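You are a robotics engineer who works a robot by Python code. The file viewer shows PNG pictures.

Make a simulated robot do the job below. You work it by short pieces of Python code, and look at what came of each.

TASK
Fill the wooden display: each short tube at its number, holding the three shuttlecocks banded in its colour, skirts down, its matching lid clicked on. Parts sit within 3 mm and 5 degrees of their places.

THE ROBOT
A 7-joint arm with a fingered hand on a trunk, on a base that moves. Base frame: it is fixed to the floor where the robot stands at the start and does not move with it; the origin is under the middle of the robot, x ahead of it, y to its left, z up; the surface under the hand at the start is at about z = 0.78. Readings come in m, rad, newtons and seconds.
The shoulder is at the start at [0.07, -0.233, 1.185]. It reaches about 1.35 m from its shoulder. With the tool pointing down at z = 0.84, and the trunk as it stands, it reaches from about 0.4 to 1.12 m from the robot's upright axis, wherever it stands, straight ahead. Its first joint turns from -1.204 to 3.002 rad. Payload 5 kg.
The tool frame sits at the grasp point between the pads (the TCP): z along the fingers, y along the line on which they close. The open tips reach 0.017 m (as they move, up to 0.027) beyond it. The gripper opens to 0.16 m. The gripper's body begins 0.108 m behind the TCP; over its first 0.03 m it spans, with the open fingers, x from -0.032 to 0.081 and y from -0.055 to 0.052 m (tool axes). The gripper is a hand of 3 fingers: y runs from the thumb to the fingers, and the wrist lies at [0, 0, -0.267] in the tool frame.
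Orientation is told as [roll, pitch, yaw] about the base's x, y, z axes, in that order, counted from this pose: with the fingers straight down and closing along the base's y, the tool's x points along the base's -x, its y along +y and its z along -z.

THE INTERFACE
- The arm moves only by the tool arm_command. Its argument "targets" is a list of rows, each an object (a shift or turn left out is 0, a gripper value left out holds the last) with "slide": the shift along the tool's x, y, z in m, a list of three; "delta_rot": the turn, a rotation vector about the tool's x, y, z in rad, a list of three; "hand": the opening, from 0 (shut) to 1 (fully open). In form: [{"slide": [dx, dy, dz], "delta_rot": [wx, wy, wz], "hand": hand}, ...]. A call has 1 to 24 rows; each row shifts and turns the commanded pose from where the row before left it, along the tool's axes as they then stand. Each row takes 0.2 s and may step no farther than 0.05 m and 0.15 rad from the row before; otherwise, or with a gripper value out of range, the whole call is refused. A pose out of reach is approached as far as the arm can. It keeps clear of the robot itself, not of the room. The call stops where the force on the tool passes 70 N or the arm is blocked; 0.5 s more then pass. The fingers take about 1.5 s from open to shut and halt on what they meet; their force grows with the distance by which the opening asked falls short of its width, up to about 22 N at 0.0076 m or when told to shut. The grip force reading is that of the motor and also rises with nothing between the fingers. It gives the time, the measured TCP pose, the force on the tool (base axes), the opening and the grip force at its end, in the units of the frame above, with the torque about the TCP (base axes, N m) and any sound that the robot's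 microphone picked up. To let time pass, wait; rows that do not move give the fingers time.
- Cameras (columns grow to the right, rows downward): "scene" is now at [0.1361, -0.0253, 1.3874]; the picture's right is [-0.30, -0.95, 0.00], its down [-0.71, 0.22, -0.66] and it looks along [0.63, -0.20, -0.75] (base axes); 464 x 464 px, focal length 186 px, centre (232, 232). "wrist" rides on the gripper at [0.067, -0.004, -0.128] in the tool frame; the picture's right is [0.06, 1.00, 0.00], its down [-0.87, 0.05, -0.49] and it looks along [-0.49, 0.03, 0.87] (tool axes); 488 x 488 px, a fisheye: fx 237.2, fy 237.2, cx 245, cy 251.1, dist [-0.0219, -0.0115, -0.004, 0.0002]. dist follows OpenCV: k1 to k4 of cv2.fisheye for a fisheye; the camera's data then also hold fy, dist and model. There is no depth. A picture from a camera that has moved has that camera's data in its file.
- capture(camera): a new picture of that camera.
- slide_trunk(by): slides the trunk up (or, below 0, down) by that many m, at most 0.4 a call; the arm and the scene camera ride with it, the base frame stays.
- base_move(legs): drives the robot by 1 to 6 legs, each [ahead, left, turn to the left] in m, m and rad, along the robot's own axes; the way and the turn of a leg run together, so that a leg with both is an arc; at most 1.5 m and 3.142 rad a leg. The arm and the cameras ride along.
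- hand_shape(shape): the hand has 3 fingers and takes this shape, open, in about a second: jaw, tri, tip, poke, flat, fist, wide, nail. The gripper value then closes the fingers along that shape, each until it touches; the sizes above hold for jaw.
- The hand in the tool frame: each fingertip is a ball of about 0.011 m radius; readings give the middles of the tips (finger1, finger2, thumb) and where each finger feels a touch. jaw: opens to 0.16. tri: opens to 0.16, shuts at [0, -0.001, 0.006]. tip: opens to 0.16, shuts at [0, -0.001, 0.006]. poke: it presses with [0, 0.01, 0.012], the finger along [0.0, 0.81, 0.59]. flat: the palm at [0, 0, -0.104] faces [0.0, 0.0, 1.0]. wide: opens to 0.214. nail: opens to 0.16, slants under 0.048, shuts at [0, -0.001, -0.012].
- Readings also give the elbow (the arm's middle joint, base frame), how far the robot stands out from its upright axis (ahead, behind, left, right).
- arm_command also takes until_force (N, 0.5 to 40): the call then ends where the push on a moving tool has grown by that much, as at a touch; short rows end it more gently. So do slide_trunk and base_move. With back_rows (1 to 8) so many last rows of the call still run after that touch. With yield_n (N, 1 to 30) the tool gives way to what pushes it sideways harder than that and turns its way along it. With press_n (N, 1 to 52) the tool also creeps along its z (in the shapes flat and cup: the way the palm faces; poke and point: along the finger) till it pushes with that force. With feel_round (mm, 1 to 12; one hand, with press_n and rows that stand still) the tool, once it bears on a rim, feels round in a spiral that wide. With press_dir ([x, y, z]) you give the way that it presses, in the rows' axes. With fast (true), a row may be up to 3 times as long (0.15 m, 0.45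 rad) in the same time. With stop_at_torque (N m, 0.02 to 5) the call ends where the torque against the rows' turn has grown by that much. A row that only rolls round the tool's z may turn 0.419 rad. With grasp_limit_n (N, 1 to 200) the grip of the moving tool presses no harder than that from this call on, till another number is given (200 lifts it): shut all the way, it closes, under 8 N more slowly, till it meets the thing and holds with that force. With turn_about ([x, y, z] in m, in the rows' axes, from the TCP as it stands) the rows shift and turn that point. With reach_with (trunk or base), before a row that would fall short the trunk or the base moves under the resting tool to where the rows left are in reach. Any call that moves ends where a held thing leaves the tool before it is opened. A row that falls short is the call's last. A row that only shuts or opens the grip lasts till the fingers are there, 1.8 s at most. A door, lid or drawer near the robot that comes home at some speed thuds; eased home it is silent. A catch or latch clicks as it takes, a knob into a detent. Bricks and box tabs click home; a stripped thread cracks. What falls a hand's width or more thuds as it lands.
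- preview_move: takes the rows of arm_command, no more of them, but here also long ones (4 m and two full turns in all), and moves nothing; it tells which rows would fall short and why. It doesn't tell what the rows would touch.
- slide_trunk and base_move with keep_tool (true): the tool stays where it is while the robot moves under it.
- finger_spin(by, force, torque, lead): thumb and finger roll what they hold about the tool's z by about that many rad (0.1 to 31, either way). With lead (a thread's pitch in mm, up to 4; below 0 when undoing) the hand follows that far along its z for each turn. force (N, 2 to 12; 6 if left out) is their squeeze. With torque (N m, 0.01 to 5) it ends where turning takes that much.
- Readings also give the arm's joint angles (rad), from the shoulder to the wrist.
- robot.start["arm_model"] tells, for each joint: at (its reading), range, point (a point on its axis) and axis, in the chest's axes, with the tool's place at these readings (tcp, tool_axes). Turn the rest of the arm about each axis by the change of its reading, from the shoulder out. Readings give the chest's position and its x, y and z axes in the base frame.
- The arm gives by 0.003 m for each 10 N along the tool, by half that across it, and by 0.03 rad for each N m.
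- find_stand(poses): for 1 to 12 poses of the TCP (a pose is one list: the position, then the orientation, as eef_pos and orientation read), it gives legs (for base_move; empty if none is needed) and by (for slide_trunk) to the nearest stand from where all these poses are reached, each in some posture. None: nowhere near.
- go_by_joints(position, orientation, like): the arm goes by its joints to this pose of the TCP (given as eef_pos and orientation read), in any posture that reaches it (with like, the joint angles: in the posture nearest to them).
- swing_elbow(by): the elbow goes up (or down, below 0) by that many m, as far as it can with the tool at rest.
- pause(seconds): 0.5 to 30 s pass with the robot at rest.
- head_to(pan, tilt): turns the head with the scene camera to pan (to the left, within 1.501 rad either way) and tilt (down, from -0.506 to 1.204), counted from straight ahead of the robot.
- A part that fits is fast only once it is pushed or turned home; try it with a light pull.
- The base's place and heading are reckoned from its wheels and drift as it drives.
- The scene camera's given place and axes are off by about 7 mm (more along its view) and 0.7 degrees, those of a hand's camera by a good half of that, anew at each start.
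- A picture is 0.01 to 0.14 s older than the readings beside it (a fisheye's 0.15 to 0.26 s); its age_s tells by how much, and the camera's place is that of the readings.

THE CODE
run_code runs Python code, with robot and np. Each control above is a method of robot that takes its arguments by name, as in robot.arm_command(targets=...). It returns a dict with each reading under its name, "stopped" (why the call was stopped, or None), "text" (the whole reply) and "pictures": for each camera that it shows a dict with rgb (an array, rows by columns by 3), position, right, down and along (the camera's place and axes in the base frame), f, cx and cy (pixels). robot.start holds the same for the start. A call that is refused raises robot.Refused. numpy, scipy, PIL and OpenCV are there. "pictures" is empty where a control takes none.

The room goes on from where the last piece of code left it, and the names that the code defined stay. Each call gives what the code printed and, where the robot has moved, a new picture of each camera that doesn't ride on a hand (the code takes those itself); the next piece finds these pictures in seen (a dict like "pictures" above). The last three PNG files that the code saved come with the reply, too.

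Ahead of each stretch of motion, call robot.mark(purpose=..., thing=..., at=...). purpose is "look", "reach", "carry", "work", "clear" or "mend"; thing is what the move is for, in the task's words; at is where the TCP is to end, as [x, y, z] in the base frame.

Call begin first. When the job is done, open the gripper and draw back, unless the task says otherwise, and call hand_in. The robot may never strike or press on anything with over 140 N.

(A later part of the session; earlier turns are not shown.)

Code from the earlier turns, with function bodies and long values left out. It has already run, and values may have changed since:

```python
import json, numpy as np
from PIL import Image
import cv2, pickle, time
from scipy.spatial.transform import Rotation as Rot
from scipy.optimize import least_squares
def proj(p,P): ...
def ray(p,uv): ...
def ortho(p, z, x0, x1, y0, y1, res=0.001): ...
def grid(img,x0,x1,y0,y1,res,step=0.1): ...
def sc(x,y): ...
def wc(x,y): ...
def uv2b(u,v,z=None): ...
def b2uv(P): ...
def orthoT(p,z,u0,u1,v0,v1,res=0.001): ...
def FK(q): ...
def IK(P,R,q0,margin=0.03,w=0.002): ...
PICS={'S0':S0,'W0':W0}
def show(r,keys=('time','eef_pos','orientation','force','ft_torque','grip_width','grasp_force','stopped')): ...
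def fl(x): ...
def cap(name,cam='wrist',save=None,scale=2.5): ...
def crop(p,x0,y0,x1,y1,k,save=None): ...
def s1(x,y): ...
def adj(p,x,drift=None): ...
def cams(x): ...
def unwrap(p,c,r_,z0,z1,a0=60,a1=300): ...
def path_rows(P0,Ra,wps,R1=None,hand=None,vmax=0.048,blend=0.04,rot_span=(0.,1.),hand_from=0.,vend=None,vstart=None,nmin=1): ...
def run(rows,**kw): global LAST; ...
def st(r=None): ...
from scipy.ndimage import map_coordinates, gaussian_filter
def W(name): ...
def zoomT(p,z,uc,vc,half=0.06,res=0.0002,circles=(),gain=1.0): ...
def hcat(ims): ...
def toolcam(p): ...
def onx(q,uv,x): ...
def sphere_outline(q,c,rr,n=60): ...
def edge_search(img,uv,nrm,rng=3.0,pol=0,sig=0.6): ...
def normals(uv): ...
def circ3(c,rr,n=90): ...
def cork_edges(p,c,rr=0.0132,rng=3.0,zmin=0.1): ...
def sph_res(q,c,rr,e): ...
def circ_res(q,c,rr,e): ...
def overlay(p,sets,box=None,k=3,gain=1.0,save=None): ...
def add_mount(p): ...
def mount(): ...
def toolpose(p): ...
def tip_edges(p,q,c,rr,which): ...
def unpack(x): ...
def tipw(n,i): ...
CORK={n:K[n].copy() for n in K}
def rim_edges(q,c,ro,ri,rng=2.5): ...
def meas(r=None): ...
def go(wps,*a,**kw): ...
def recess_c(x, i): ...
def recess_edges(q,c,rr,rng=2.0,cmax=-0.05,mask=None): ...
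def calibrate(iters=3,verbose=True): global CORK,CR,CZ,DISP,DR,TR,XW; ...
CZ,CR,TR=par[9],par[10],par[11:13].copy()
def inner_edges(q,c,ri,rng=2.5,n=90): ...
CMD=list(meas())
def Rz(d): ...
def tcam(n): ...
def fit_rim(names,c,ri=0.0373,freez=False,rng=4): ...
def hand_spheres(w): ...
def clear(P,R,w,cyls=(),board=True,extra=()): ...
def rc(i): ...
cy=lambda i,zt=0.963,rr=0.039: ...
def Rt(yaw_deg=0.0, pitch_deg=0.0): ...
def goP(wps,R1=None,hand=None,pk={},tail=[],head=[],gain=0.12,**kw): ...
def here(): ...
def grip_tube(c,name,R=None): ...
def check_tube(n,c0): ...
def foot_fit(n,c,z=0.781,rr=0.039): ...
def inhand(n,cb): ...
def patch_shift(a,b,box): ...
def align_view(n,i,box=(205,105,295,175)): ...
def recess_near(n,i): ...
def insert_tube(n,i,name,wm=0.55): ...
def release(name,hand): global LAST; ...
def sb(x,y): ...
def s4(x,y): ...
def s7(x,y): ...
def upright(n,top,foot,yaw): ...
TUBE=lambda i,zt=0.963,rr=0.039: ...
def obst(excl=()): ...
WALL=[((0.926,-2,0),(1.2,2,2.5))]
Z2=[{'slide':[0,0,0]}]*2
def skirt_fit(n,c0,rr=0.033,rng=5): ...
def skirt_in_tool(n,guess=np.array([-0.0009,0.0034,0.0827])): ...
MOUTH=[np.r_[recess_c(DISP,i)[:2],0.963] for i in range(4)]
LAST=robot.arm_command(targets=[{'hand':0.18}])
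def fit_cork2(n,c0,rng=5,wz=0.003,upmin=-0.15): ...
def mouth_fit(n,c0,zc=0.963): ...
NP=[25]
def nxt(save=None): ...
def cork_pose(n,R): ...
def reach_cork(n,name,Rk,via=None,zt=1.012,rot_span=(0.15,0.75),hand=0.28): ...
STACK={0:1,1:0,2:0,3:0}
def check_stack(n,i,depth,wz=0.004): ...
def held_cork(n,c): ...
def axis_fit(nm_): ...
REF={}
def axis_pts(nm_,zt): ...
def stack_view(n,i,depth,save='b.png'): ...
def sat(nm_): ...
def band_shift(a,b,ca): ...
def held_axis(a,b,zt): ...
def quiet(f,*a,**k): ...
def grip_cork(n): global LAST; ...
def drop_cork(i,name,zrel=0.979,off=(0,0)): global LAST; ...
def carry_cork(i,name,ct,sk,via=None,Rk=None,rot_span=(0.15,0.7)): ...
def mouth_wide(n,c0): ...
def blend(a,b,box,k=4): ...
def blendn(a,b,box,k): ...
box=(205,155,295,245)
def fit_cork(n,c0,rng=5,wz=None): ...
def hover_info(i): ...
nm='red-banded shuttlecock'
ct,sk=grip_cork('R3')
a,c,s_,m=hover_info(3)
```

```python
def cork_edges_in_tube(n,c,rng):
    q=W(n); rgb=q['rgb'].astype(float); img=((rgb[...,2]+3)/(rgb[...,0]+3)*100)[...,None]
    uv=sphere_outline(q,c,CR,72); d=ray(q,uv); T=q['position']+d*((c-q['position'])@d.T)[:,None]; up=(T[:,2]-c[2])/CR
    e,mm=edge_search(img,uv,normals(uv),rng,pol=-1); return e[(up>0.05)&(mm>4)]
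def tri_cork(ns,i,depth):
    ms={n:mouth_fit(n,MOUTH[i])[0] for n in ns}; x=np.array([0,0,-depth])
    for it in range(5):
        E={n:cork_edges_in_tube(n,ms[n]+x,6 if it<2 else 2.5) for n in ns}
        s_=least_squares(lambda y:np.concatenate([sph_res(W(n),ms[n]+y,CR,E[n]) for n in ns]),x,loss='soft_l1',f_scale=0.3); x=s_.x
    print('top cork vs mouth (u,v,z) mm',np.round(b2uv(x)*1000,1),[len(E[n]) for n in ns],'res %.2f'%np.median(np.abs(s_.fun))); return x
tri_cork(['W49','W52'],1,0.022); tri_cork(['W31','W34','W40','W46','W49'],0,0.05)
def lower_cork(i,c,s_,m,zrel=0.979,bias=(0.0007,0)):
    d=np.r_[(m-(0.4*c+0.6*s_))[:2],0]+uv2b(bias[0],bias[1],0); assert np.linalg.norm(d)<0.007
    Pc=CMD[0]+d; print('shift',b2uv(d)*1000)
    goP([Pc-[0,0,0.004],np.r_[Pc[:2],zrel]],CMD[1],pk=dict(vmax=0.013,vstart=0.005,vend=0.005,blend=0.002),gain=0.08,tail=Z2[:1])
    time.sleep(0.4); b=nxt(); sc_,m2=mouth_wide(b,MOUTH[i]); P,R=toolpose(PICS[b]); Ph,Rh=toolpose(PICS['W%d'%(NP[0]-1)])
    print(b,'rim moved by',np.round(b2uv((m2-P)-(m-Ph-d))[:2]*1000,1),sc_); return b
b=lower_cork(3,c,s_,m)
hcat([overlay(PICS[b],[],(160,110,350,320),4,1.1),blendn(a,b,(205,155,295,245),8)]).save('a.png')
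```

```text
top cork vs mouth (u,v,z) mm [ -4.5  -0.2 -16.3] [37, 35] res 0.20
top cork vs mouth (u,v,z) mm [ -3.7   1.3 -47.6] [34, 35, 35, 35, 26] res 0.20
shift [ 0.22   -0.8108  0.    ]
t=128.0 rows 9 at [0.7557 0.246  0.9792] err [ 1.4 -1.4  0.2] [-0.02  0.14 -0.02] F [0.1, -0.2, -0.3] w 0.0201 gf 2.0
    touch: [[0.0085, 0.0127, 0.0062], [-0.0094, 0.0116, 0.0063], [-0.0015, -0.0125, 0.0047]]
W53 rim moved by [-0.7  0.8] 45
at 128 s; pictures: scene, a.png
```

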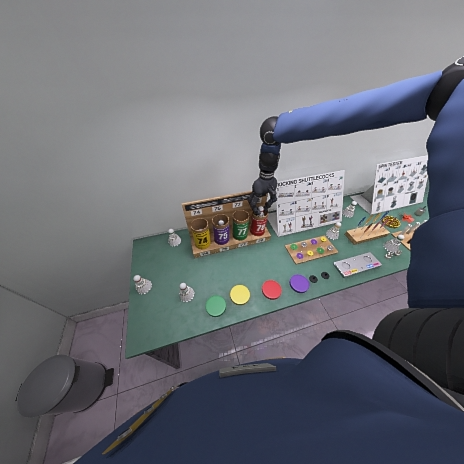

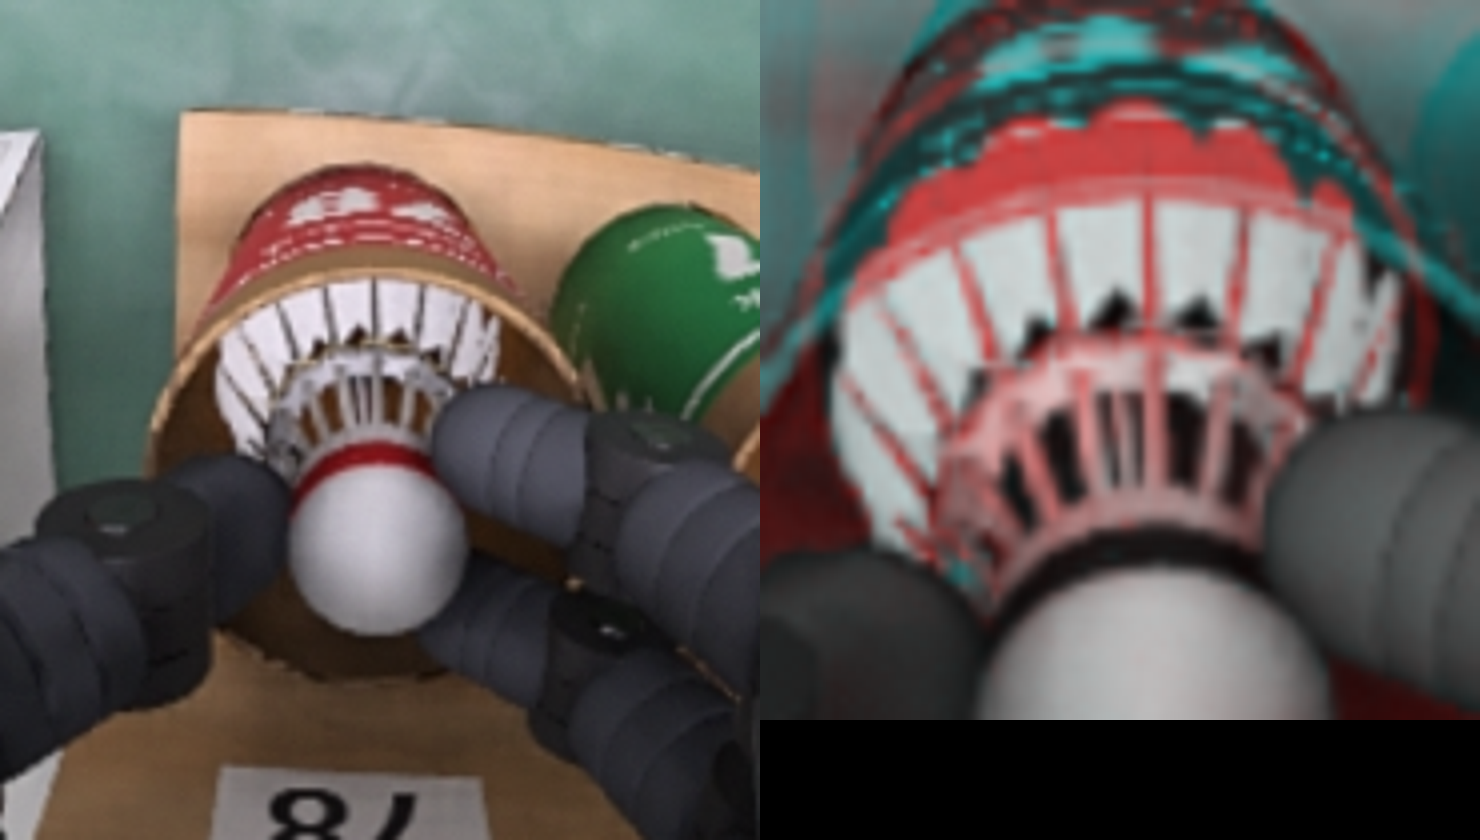

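```python
def let_go(i,name):
    global LAST
    b='W%d'%NP[0]
    robot.mark(purpose='clear',thing=name,at=fl(CMD[0]+[0,0,0.03]))
    LAST=robot.arm_command(targets=[{'hand':0.18}]); st(); STACK[i]+=1
    c1=nxt(); time.sleep(1.0); c2=nxt(); print(c2)
    hcat([overlay(PICS[k],[],(175,130,325,310),4,1.4) for k in (b,c1,c2)]).save('a.png')
    stack_view(c2,i,[0.079,0.0476,0.0163][STACK[i]-1]); return c2
n=let_go(3,nm)
```

```text
t=129.2 uvz [0.7557 0.2457 0.979 ] rpy [-0.09  0.13 -0.04] F [0.3, 0.3, 0.6] w 0.028 gf 0.0 stopped None
    mean force: [0.1, 0.04, 0.09] | joints allow a turn about the tool's z of: [2.094, -4.014]
W55
top cork off (u,v) mm at depth 0.079 [-2.5 -0.8] 30 res 0.11
at 129 s; pictures: scene, a.png, b.png
```

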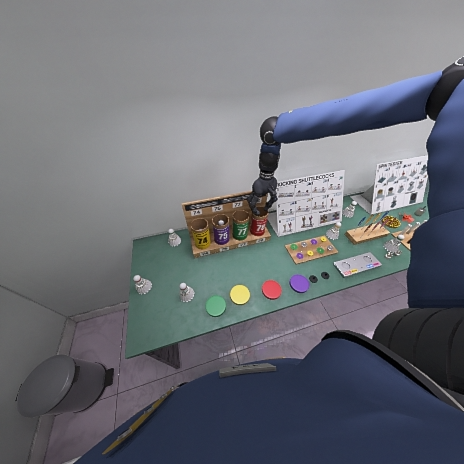

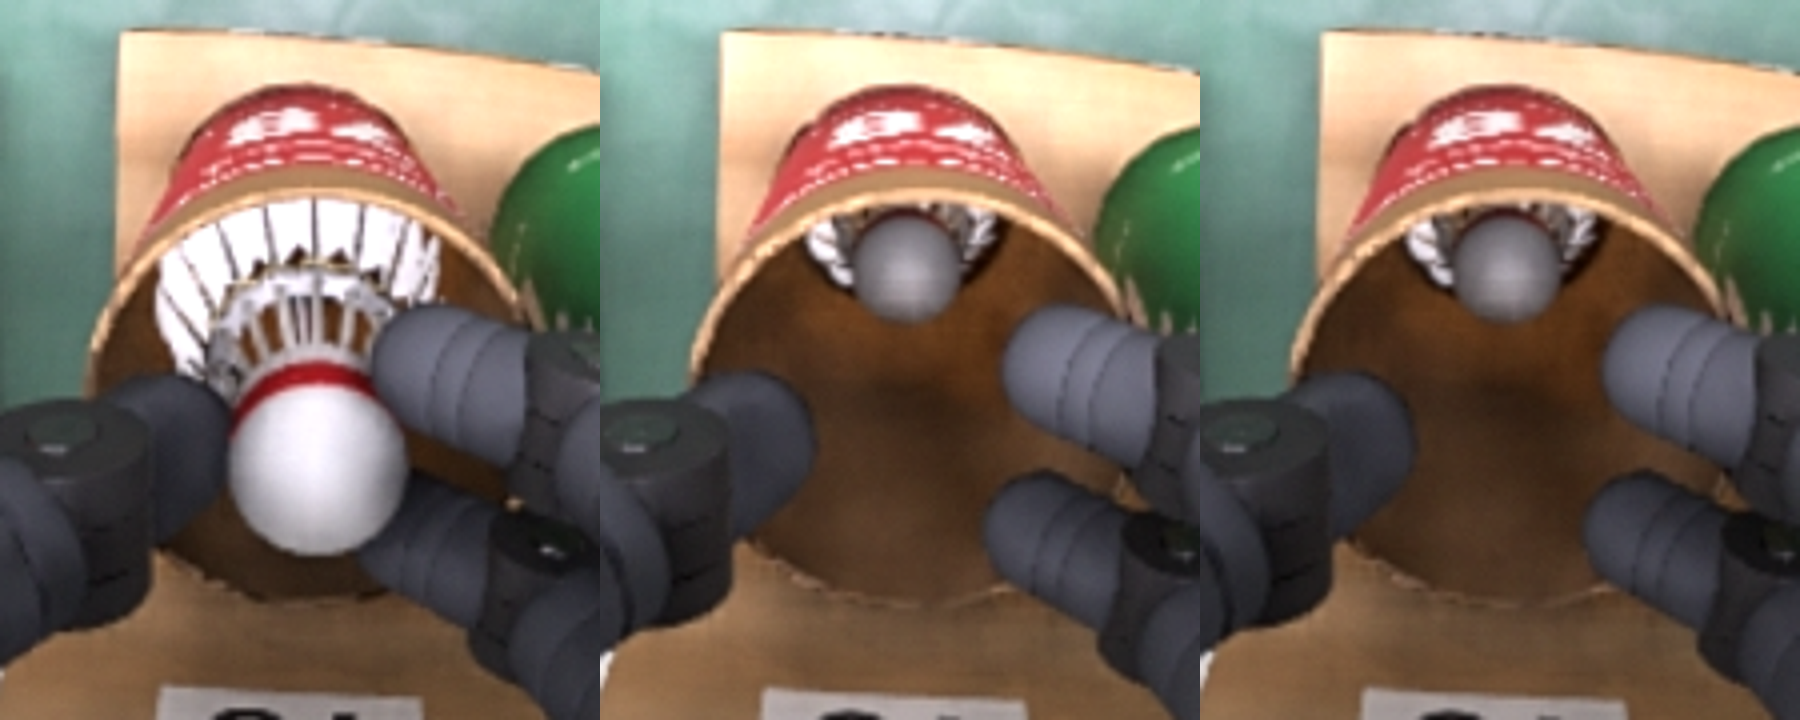

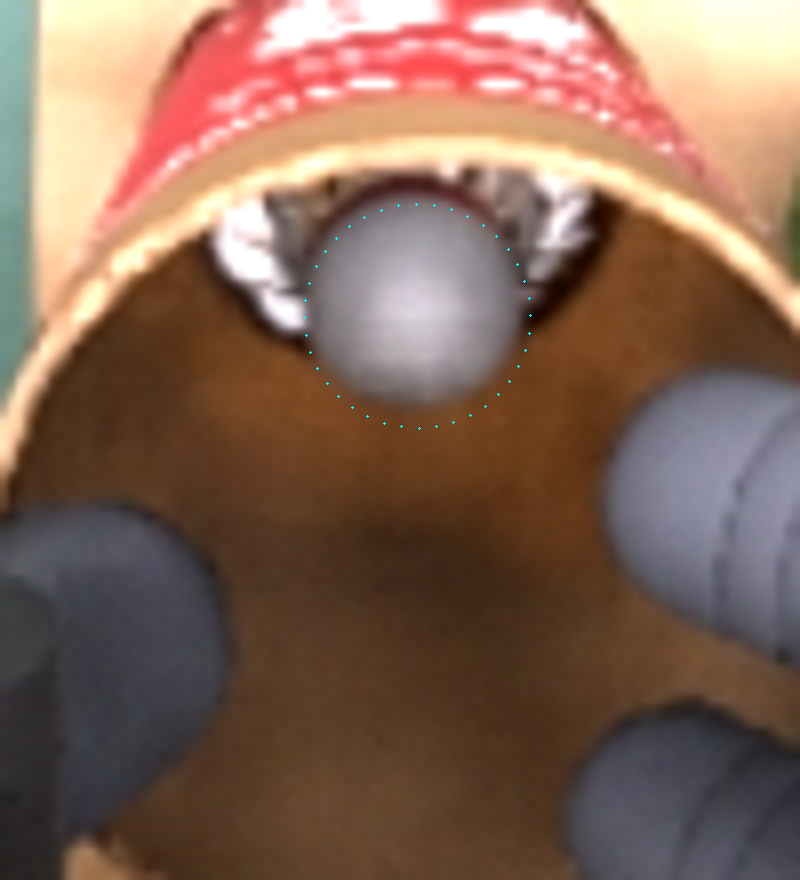

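```python
def put_cork(i,name):
    a,c,s_,m=hover_info(i); Image.open('a.png').save('d.png')
    b=lower_cork(i,c,s_,m); return let_go(i,name)
reach_cork('R1',nm,Rt(0,0))
ct,sk=grip_cork('R1')
carry_cork(3,nm,ct,sk)
n=put_cork(3,nm)
```

```text
min clearance 121.4
t=133.1 rows 17 at [0.5223 0.6742 0.8673] err [-0.6 -0.7  0.1] [-0.04  0.   -0.11] F [0.1, 0.3, 0.0] w 0.0441 gf 0.0
W56 cork in tool [-0.6442  3.0954  0.9707] 39
t=134.6 uvz [0.5224 0.6744 0.8671] rpy [-0.04 -0.01 -0.12] F [-0.6, -0.2, -0.2] w 0.0174 gf 2.9 stopped None
    mean force: [0.1, -0.05, 0.19] | touch: [[0.0081, 0.0127, 0.007], [-0.0095, 0.0121, 0.007], [0.0003, -0.0116, 0.0044]] | joints allow a turn about the tool's z of: [1.222, -4.887]
held: cork [0.1534 1.1126 0.9705] skirt [-0.5194  0.9712 84.2709] 0.9961000259348082
t=138.8 rows 18 at [0.7523 0.2478 1.0632] err [-1.2 -0.8  1.2] [ 0.01  0.03 -0.13] F [-0.7, -0.5, -0.5] w 0.0173 gf 2.3
    mean force: [0.34, -0.06, 0.11] | touch: [[0.0088, 0.0132, 0.0057], [-0.0093, 0.0126, 0.0068], [0.0005, -0.0129, 0.0049]]
W58 cork-mouth [-1.7542  1.6958] skirt-mouth [-1.645   2.0229] cc 0.99 mouth [0.7541 0.2481 0.9647] 83
shift [ 2.3887 -1.8921  0.    ]
t=141.2 rows 9 at [0.7563 0.2459 0.98  ] err [ 0.6 -0.7  1. ] [-0.06 -0.05 -0.06] F [0.0, 0.8, -0.7] w 0.0173 gf 2.3
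    touch: [[0.009, 0.0122, 0.007], [-0.0094, 0.0124, 0.0073], [0.0001, -0.0118, 0.005]]
W59 rim moved by [-2.8 -0.2] 49
t=142.5 uvz [0.7564 0.246  0.9799] rpy [-0.03 -0.05 -0.07] F [-0.2, 0.4, 0.1] w 0.0288 gf 0.1 stopped None
    mean force: [-0.03, -0.11, -0.02] | joints allow a turn about the tool's z of: [2.094, -4.014]
W61
top cork off (u,v) mm at depth 0.0476 [-3.7 -1. ] 30 res 0.10
at 142 s; pictures: scene, d.png, a.png, b.png
```

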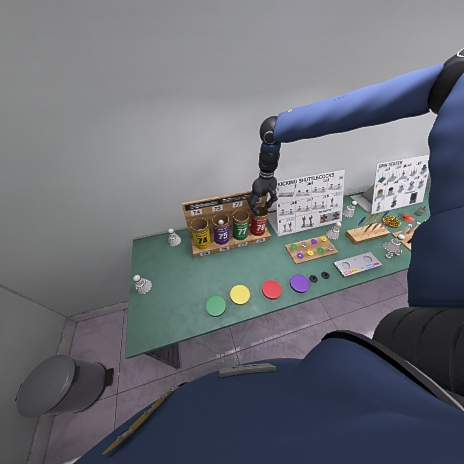

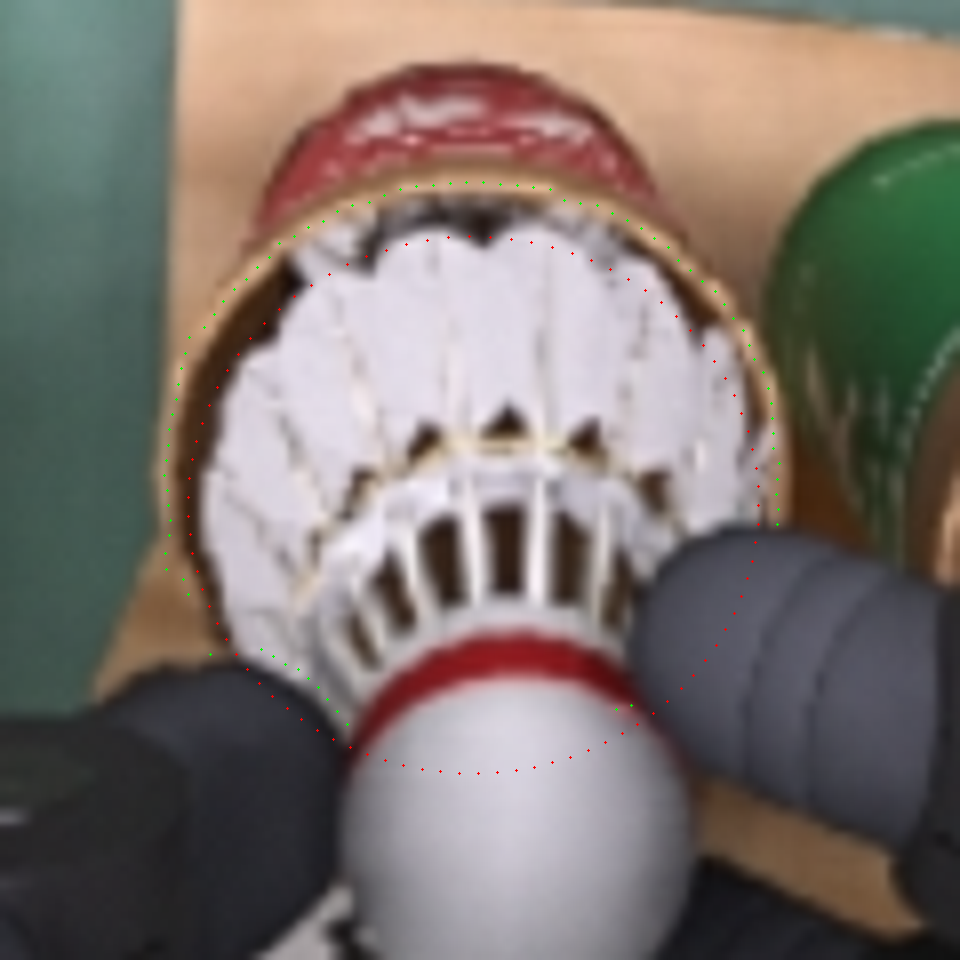

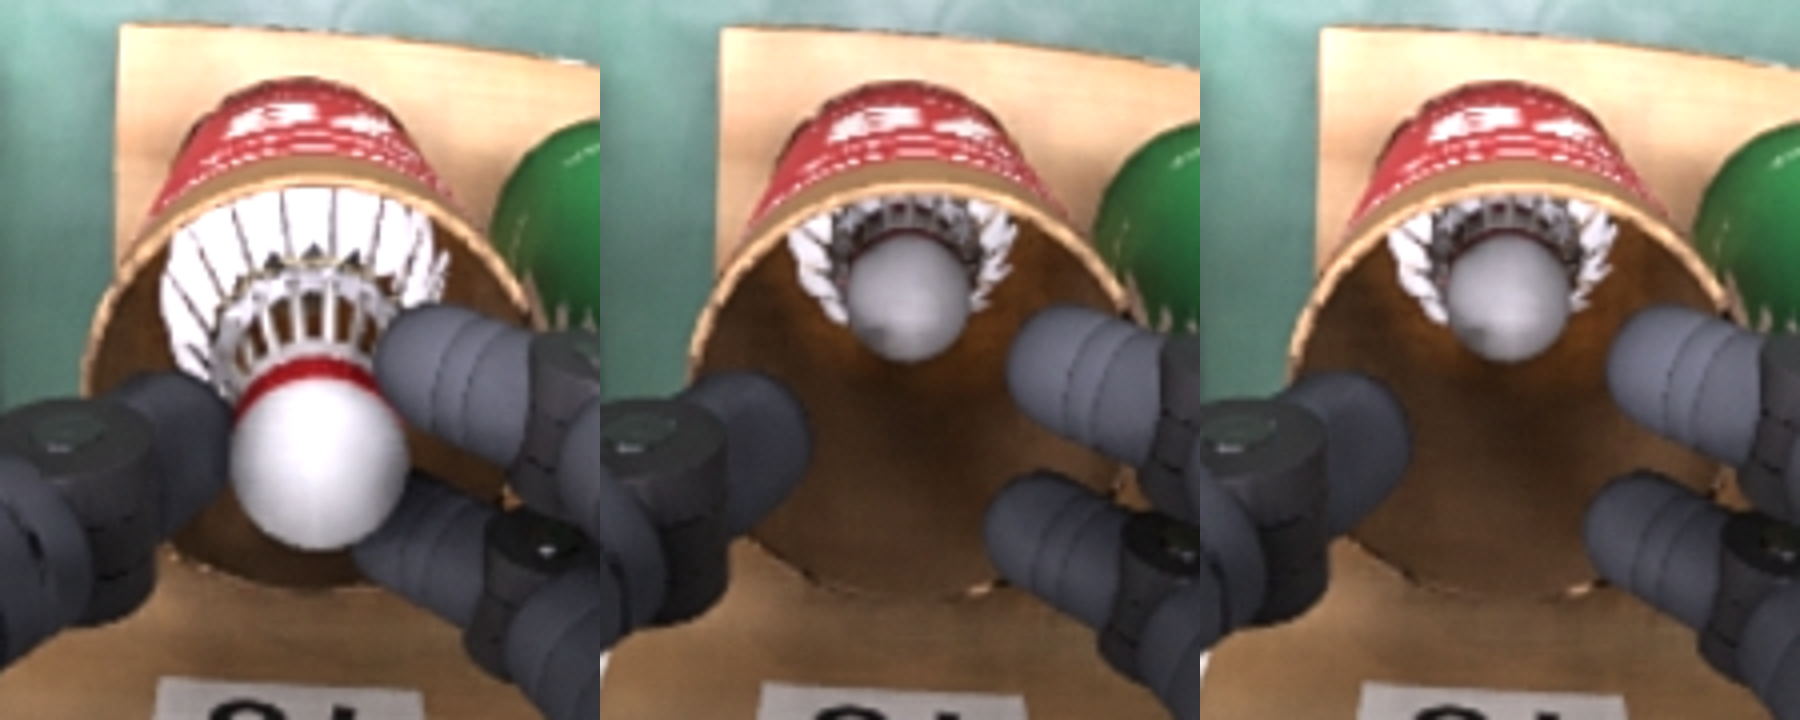

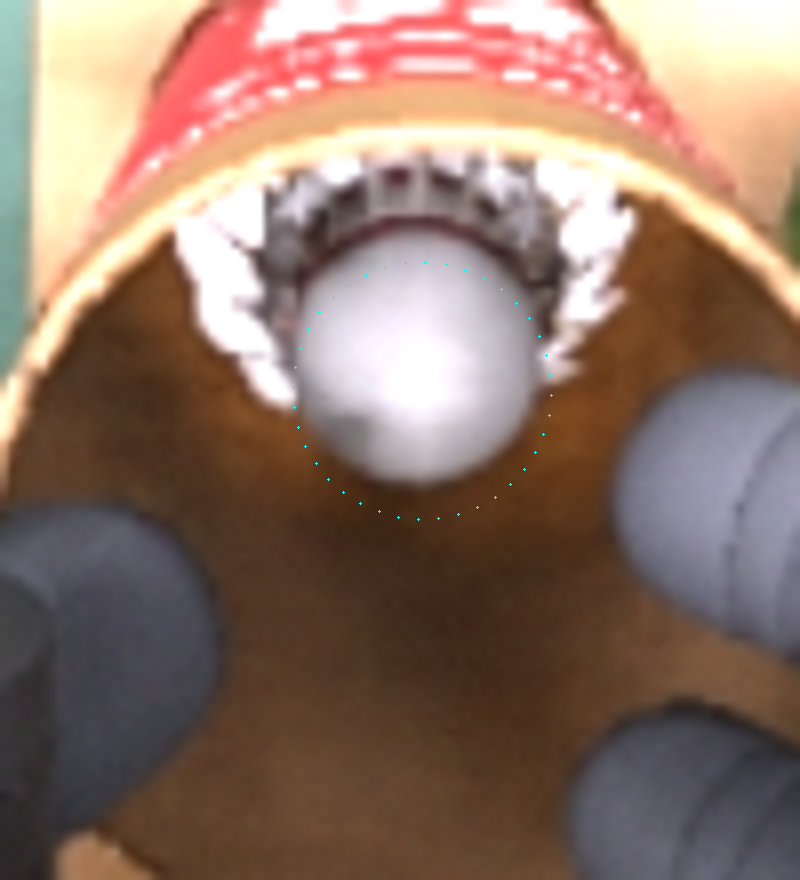

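```python
reach_cork('R2',nm,Rt(0,0))
ct,sk=grip_cork('R2')
carry_cork(3,nm,ct,sk)
n=put_cork(3,nm)
```

```text
min clearance 218.9
t=147.0 rows 20 at [0.6141 0.8576 0.8672] err [-0.3  0.9 -0. ] [ 0.04  0.11 -0.06] F [0.5, 0.9, -0.7] w 0.0446 gf 0.1
W62 cork in tool [0.6502 2.4699 0.8215] 40
t=148.6 uvz [0.6118 0.8561 0.8666] rpy [-0.07  0.09 -0.11] F [0.2, 0.1, 0.2] w 0.0188 gf 2.2 stopped None
    touch: [[0.0077, 0.0123, 0.0063], [-0.0101, 0.0145, 0.0064], [-0.0011, -0.0115, 0.0047]] | joints allow a turn about the tool's z of: [1.396, -5.061]
held: cork [-1.7498  3.0459  0.8238] skirt [-1.4902  3.1234 84.125 ] 0.992193954296135
t=153.3 rows 21 at [0.753  0.2473 1.0621] err [0.9 0.7 0.1] [ 0.02  0.1  -0.01] F [0.9, -0.2, 0.7] w 0.0171 gf 2.8
    mean force: [0.24, -0.45, -0.08] | touch: [[0.0077, 0.0118, 0.0074], [-0.01, 0.015, 0.0071], [-0.0011, -0.011, 0.0042]]
W64 cork-mouth [1.4861 1.5904] skirt-mouth [-0.3288  1.4507] cc 0.99 mouth [0.7537 0.2487 0.9668] 80
shift [ 0.3028 -1.5066  0.    ]
t=155.6 rows 9 at [0.7536 0.2471 0.9788] err [ 1.1  2.  -0.2] [0.05 0.03 0.02] F [-0.8, -0.2, 0.0] w 0.0169 gf 2.8
    touch: [[0.0076, 0.0116, 0.0067], [-0.0097, 0.0154, 0.0069], [-0.001, -0.0113, 0.0043]]
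W65 rim moved by [-0.3  0.2] 55
t=156.9 uvz [0.7536 0.2467 0.9786] rpy [0.03 0.07 0.01] F [-0.1, 0.2, 0.6] w 0.0268 gf 0.1 stopped None
    mean force: [0.06, -0.17, -0.13] | joints allow a turn about the tool's z of: [2.094, -4.014]
W67
top cork off (u,v) mm at depth 0.0163 [-3.2 -0.6] 32 res 0.19
at 157 s; pictures: scene, d.png, a.png, b.png
```

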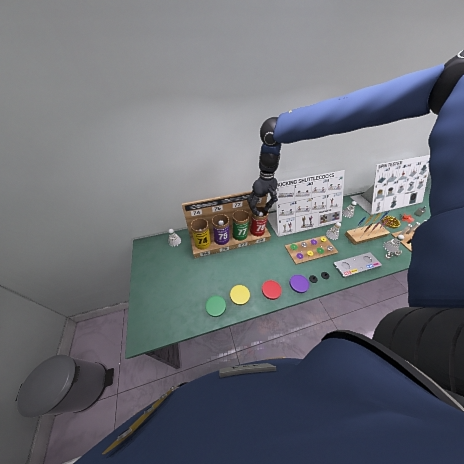

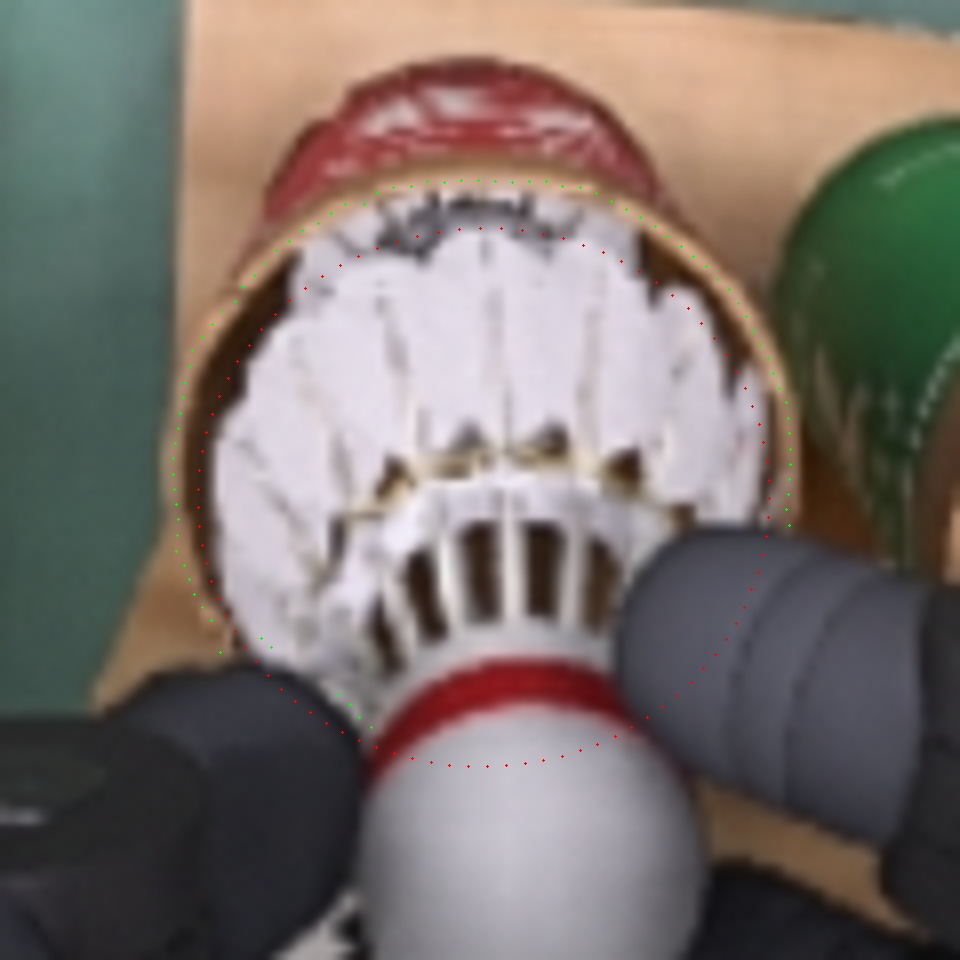

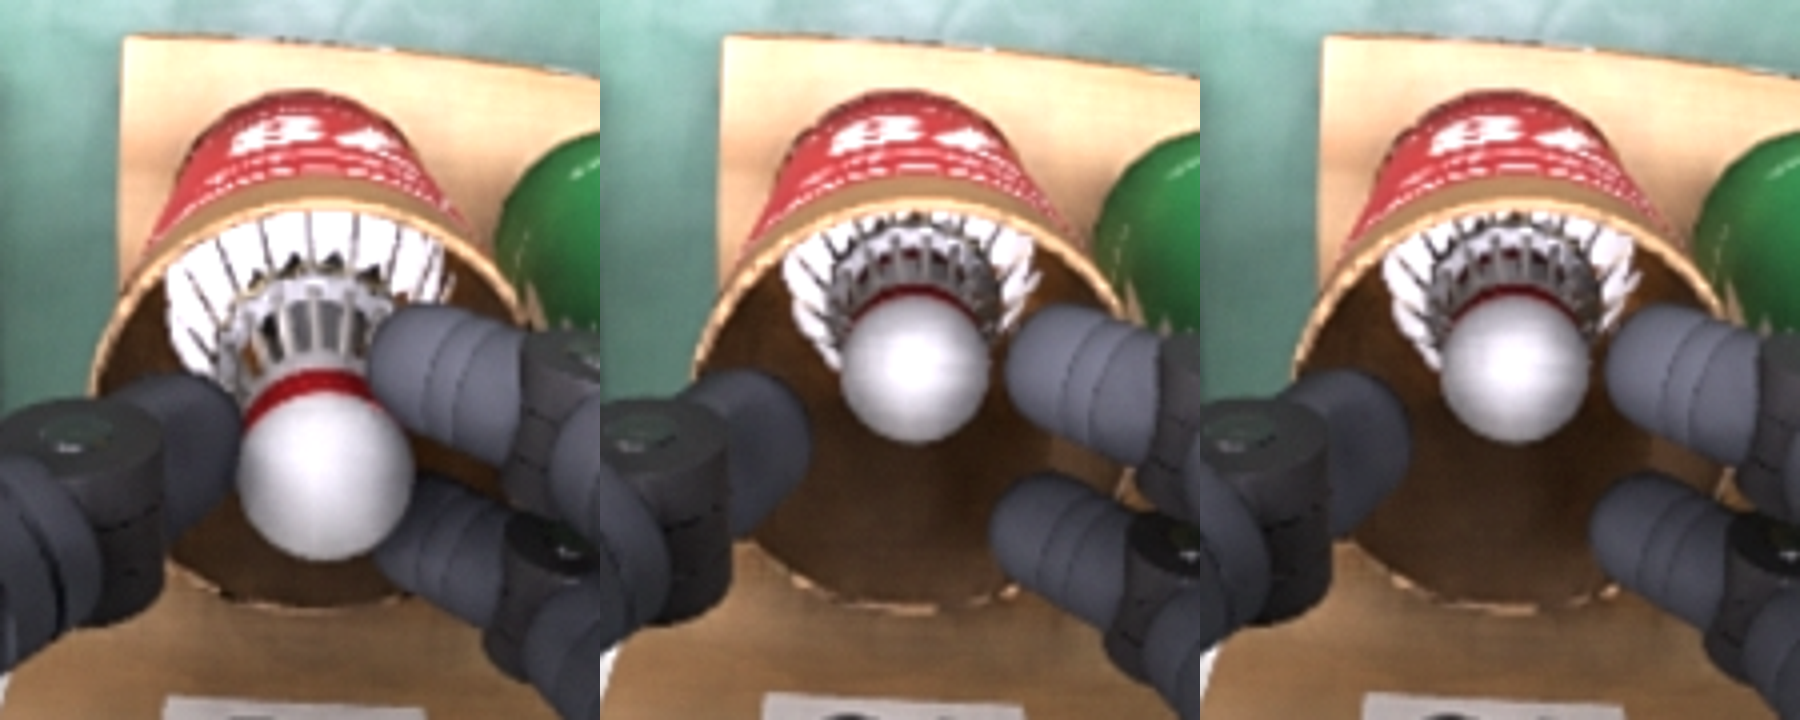

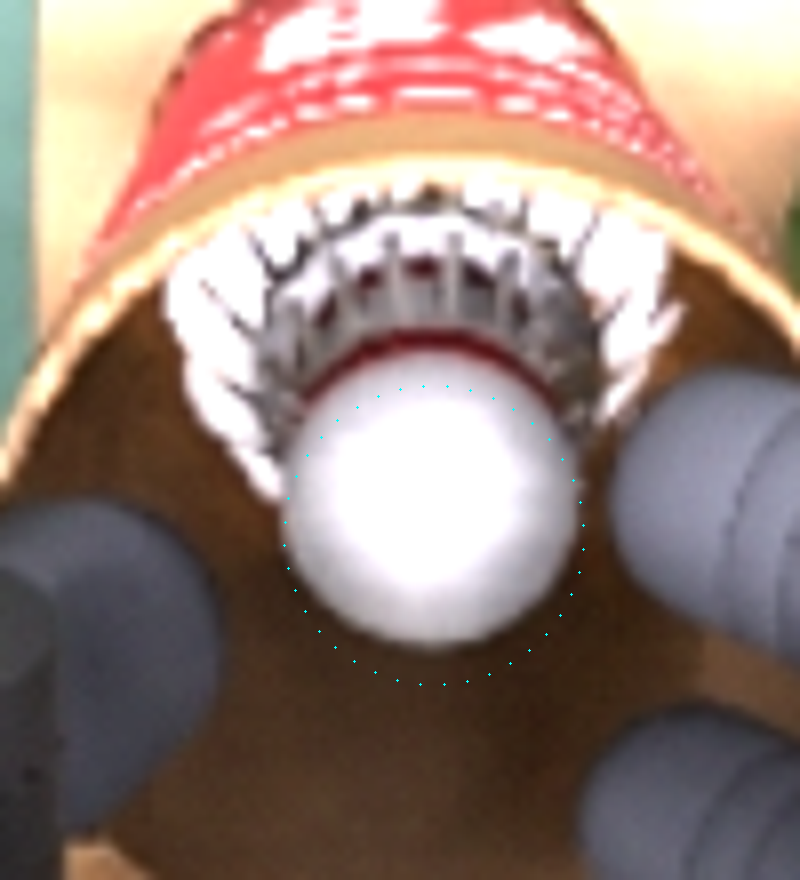

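```python
def path_clear(wps,R1,w0,w1,pk,excl=(),extra=(),held=False,start=None,cyl=()):
    P,R=start or CMD; rows,_,_=path_rows(P,R,[uv2b(*w) for w in wps],R1,None,**pk); out=[]
    for k,row in enumerate(rows):
        P=P+R@np.array(row['slide']); R=R@Rot.from_rotvec(row['delta_rot']).as_matrix(); w=w0 if k<2 else w1
        c=clear(P,R,w,obst(excl)+list(cyl),True,list(WALL)+list(extra)); out.append((float(c.min()),int(c.argmin())))
    print(len(rows),out); return rows
for yaw in(-25,-35,-45): print(yaw,clear(cork_pose('G1',Rt(yaw,0)),Rt(yaw,0),0.045,obst(['G1']),True,WALL))
g=b2uv(cork_pose('G1',Rt(-35,0))); h=here(); print(g)
wp=[(h[0],h[1],1.012),(0.745,0.68,1.02),(g[0],g[1]+0.008,0.975),tuple(g)]
pkG=dict(blend=[0.028,0.05,0.05],rot_span=(0.45,0.75),hand_from=0.15,vend=0.006)
rows=path_clear(wp,Rt(-35,0),0.03,0.045,pkG,['G1']); print(robot.preview_move(targets=rows)['text'])
```

```text
-25 [ 45.  137.6 236.4 336.6   5.5  29.7]
-35 [ 44.8 140.5 240.3 341.1  12.1  22.8]
-45 [ 47.9 146.  246.5 347.6  20.1  16.4]
[0.841  0.6962 0.8672]
19 [(16.3, 3), (30.1, 4), (31.0, 4), (31.8, 4), (32.5, 4), (33.3, 4), (34.1, 4), (32.7, 4), (27.0, 4), (36.7, 4), (48.7, 0), (53.9, 4), (28.1, 4), (18.0, 4), (15.7, 4), (14.1, 4), (13.1, 4), (12.4, 4), (12.1, 4)]
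every row is in reach
fingertips at the last pose, as now bent (base frame): [[1.086, 0.236, 0.859], [1.101, 0.21, 0.859], [1.047, 0.2, 0.861]]
at 157 s; pictures: scene
```

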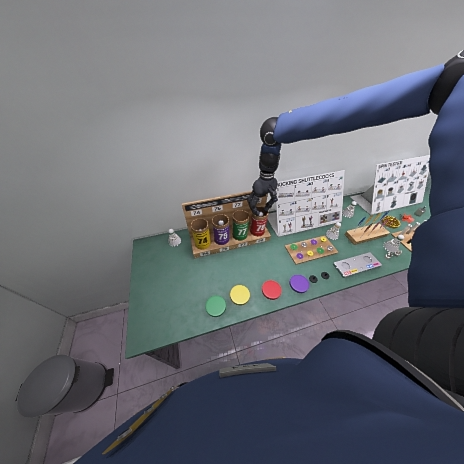

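```python
nm='green-banded shuttlecock'
Rk=Rt(-40,0); G=cork_pose('G1',Rk); g=b2uv(G); h=here()
robot.mark(purpose='reach',thing=nm,at=fl(G))
r=go([(h[0],h[1],1.012),(0.745,0.68,1.02),(g[0],g[1]+0.008,0.975),tuple(g)],Rk,hand=0.28,pk=pkG,tail=Z2[:1])
ct,sk=grip_cork('G1')
h=here(); Rk=Rt(0,0)
ax=np.r_[(0.35*ct+0.65*sk)[:2],0]; Hh=np.r_[MOUTH[2][:2],1.062]-Rk@ax+uv2b(0.001,0,0); hu=b2uv(Hh)
robot.mark(purpose='carry',thing=nm,at=fl(np.r_[Hh[:2],0.979]))
r=go([(h[0],h[1]+0.004,0.97),(0.75,0.70,1.088),(hu[0],hu[1],1.088),tuple(hu)],Rk,pk=dict(blend=[0.05,0.06,0.024],vend=0.008,rot_span=(0.3,0.7)),tail=Z2,gain=0.08)
a,c,s_,m=hover_info(2)
overlay(PICS[a],[],(60,100,440,320),4,1.1,'w.png')
tri_cork(['W67',a],3,0.018); tri_cork(['W49','W52','W58','W64',a],1,0.018)
```

```text
t=161.6 rows 21 at [0.84   0.6955 0.8667] err [-0.7 -0.9 -0.5] [ 0.01  0.09 -0.14] F [0.4, -0.4, 0.2] w 0.0423 gf 0.0
W68 cork in tool [-2.4906  5.1894  0.2843] 40
t=163.1 uvz [0.8428 0.6959 0.8671] rpy [ -0.1   -0.03 -40.01] F [-0.1, -0.2, 1.2] w 0.0167 gf 2.4 stopped None
    touch: [[0.0103, 0.013, 0.0069], [-0.0101, 0.0134, 0.0071], [0.0003, -0.011, 0.005]] | joints allow a turn about the tool's z of: [1.222, -5.236]
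held: cork [-0.2783  2.0663  0.2792] skirt [-0.2292  2.1769 83.5793] 0.9935214196509728
t=167.0 rows 16 at [0.753  0.3496 1.0616] err [-2.3  0.7 -0.4] [ 0.01  0.2  -0.09] F [-0.4, 0.1, -0.4] w 0.0171 gf 2.4
    mean force: [0.06, -0.08, 0.04] | touch: [[0.0105, 0.0129, 0.007], [-0.0091, 0.0127, 0.0075], [0.0008, -0.0109, 0.005]]
W70 cork-mouth [-0.5594  2.9862] skirt-mouth [-0.8385  0.6754] cc 0.98 mouth [0.7542 0.3499 0.9669] 75
top cork vs mouth (u,v,z) mm [ -3.9  -0.7 -14.8] [37, 36] res 0.20
top cork vs mouth (u,v,z) mm [ -4.4  -0.1 -16.2] [37, 35, 35, 35, 36] res 0.21
at 167 s; pictures: scene, c.png, a.png, w.png
```

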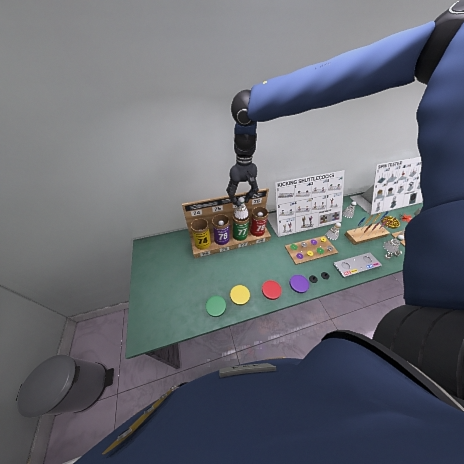

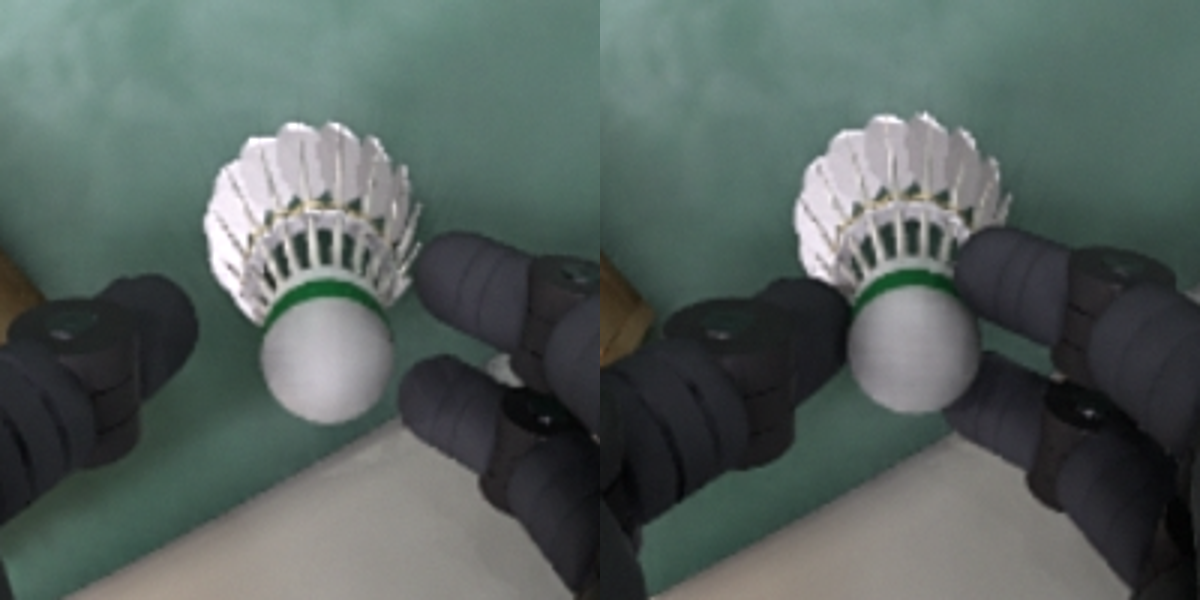

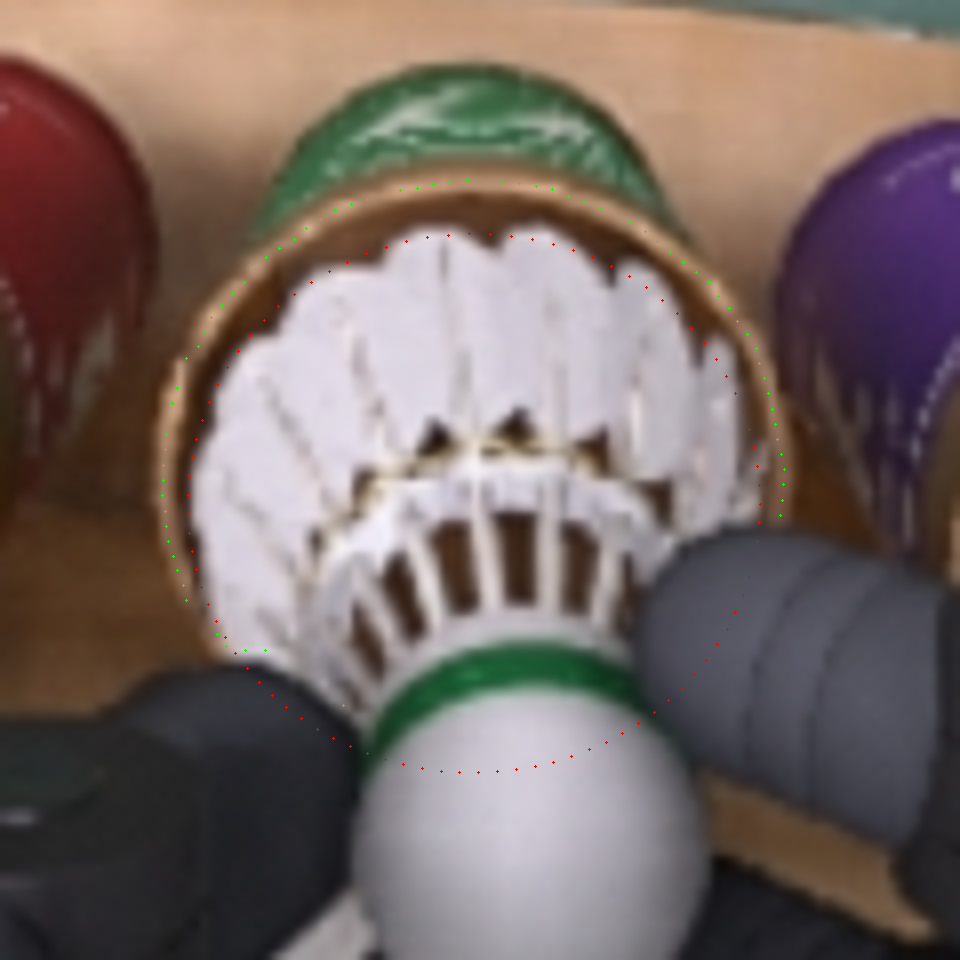

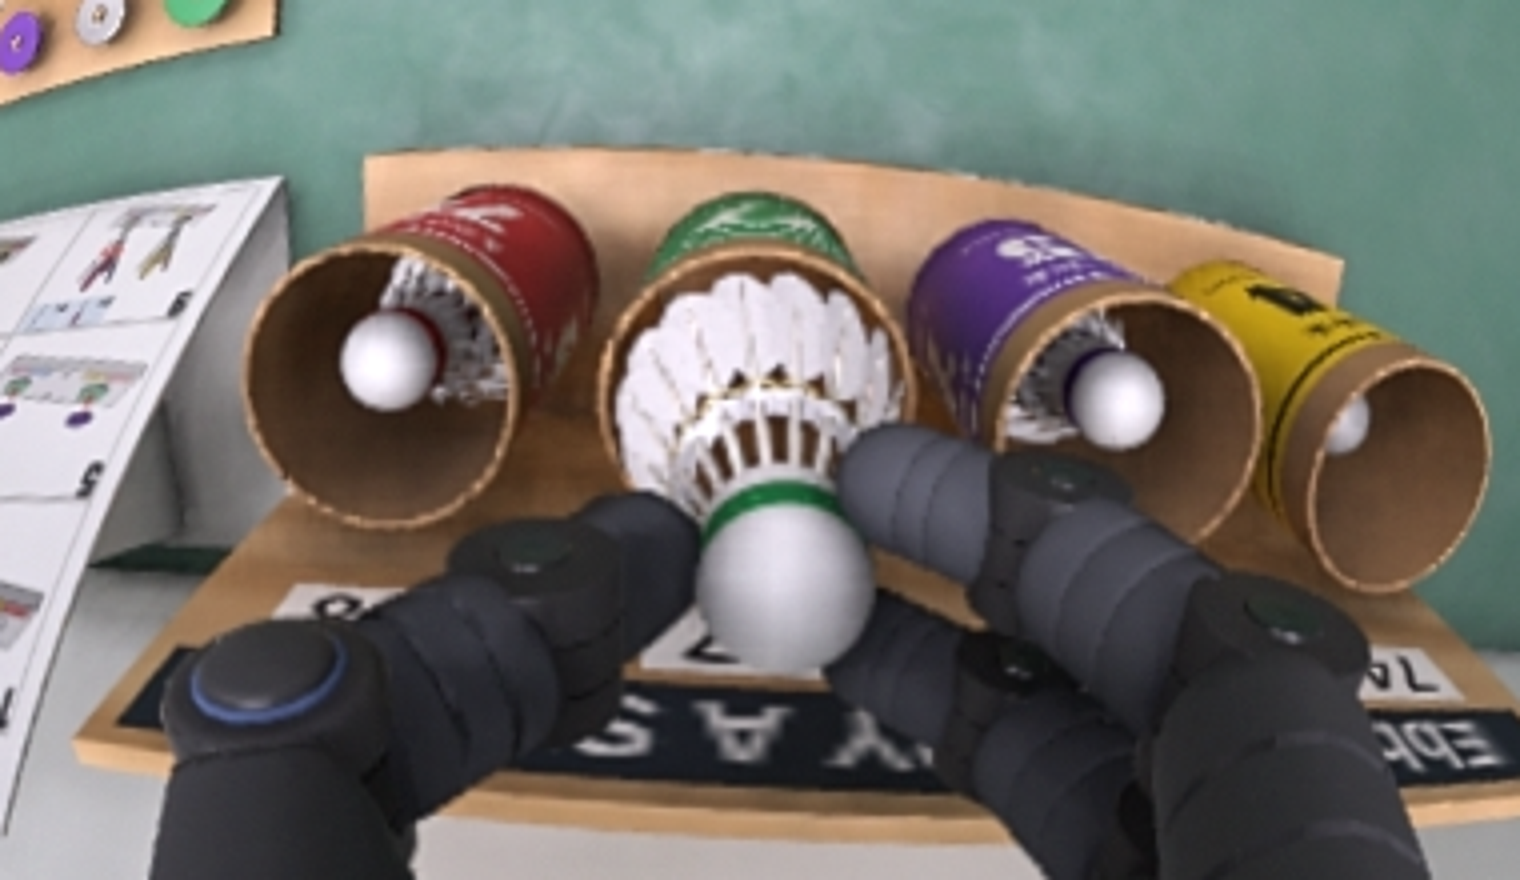

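```python
def lower_cork(i,c,s_,m,zrel=0.979,bias=(0.0012,0),plumb=0.6):
    ax=(c-s_)/np.linalg.norm(c-s_); rv=np.cross(ax,[0,0,1.])*plumb; assert np.linalg.norm(rv)<0.05
    s2=c+Rot.from_rotvec(rv).apply(s_-c)
    d=np.r_[(m-(0.5*c+0.5*s2))[:2],0]+uv2b(bias[0],bias[1],0); assert np.linalg.norm(d)<0.007
    Pc=CMD[0]+d; print('shift',b2uv(d)*1000)
    goP([Pc-[0,0,0.004],np.r_[Pc[:2],zrel]],Rot.from_rotvec(rv).as_matrix()@CMD[1],pk=dict(vmax=0.013,vstart=0.005,vend=0.005,blend=0.002,rot_span=(0,0.06)),gain=0.08,tail=Z2[:1])
    time.sleep(0.4); b=nxt(); sc_,m2=mouth_wide(b,MOUTH[i]); P,R=toolpose(PICS[b]); Ph,Rh=toolpose(PICS['W%d'%(NP[0]-1)])
    print(b,'rim moved by',np.round(b2uv((m2-P)-(m-Ph-d))[:2]*1000,1),sc_); return b
b=lower_cork(2,c,s_,m); n=let_go(2,nm)
Sx=cap('S70','scene')
```

```text
shift [ 1.8152 -2.5239  0.    ]
t=169.3 rows 9 at [0.7568 0.347  0.979 ] err [-0.2  0.6 -0. ] [ 0.    0.03 -0.11] F [-0.4, -0.5, 0.6] w 0.017 gf 2.3
    touch: [[0.0097, 0.0128, 0.0079], [-0.0103, 0.0126, 0.0076], [0.0005, -0.0106, 0.0047]]
W71 rim moved by [-1.9  0. ] 52
t=170.3 uvz [0.7567 0.3471 0.9792] rpy [ 0.94 -0.08 -0.11] F [-1.0, 0.8, 0.1] w 0.0272 gf 0.2 stopped None
    mean force: [0.26, 0.08, 0.04] | joints allow a turn about the tool's z of: [1.92, -4.189]
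W73
top cork off (u,v) mm at depth 0.079 [-0.1  1. ] 31 res 0.19
at 170 s; pictures: scene, a.png, b.png
```

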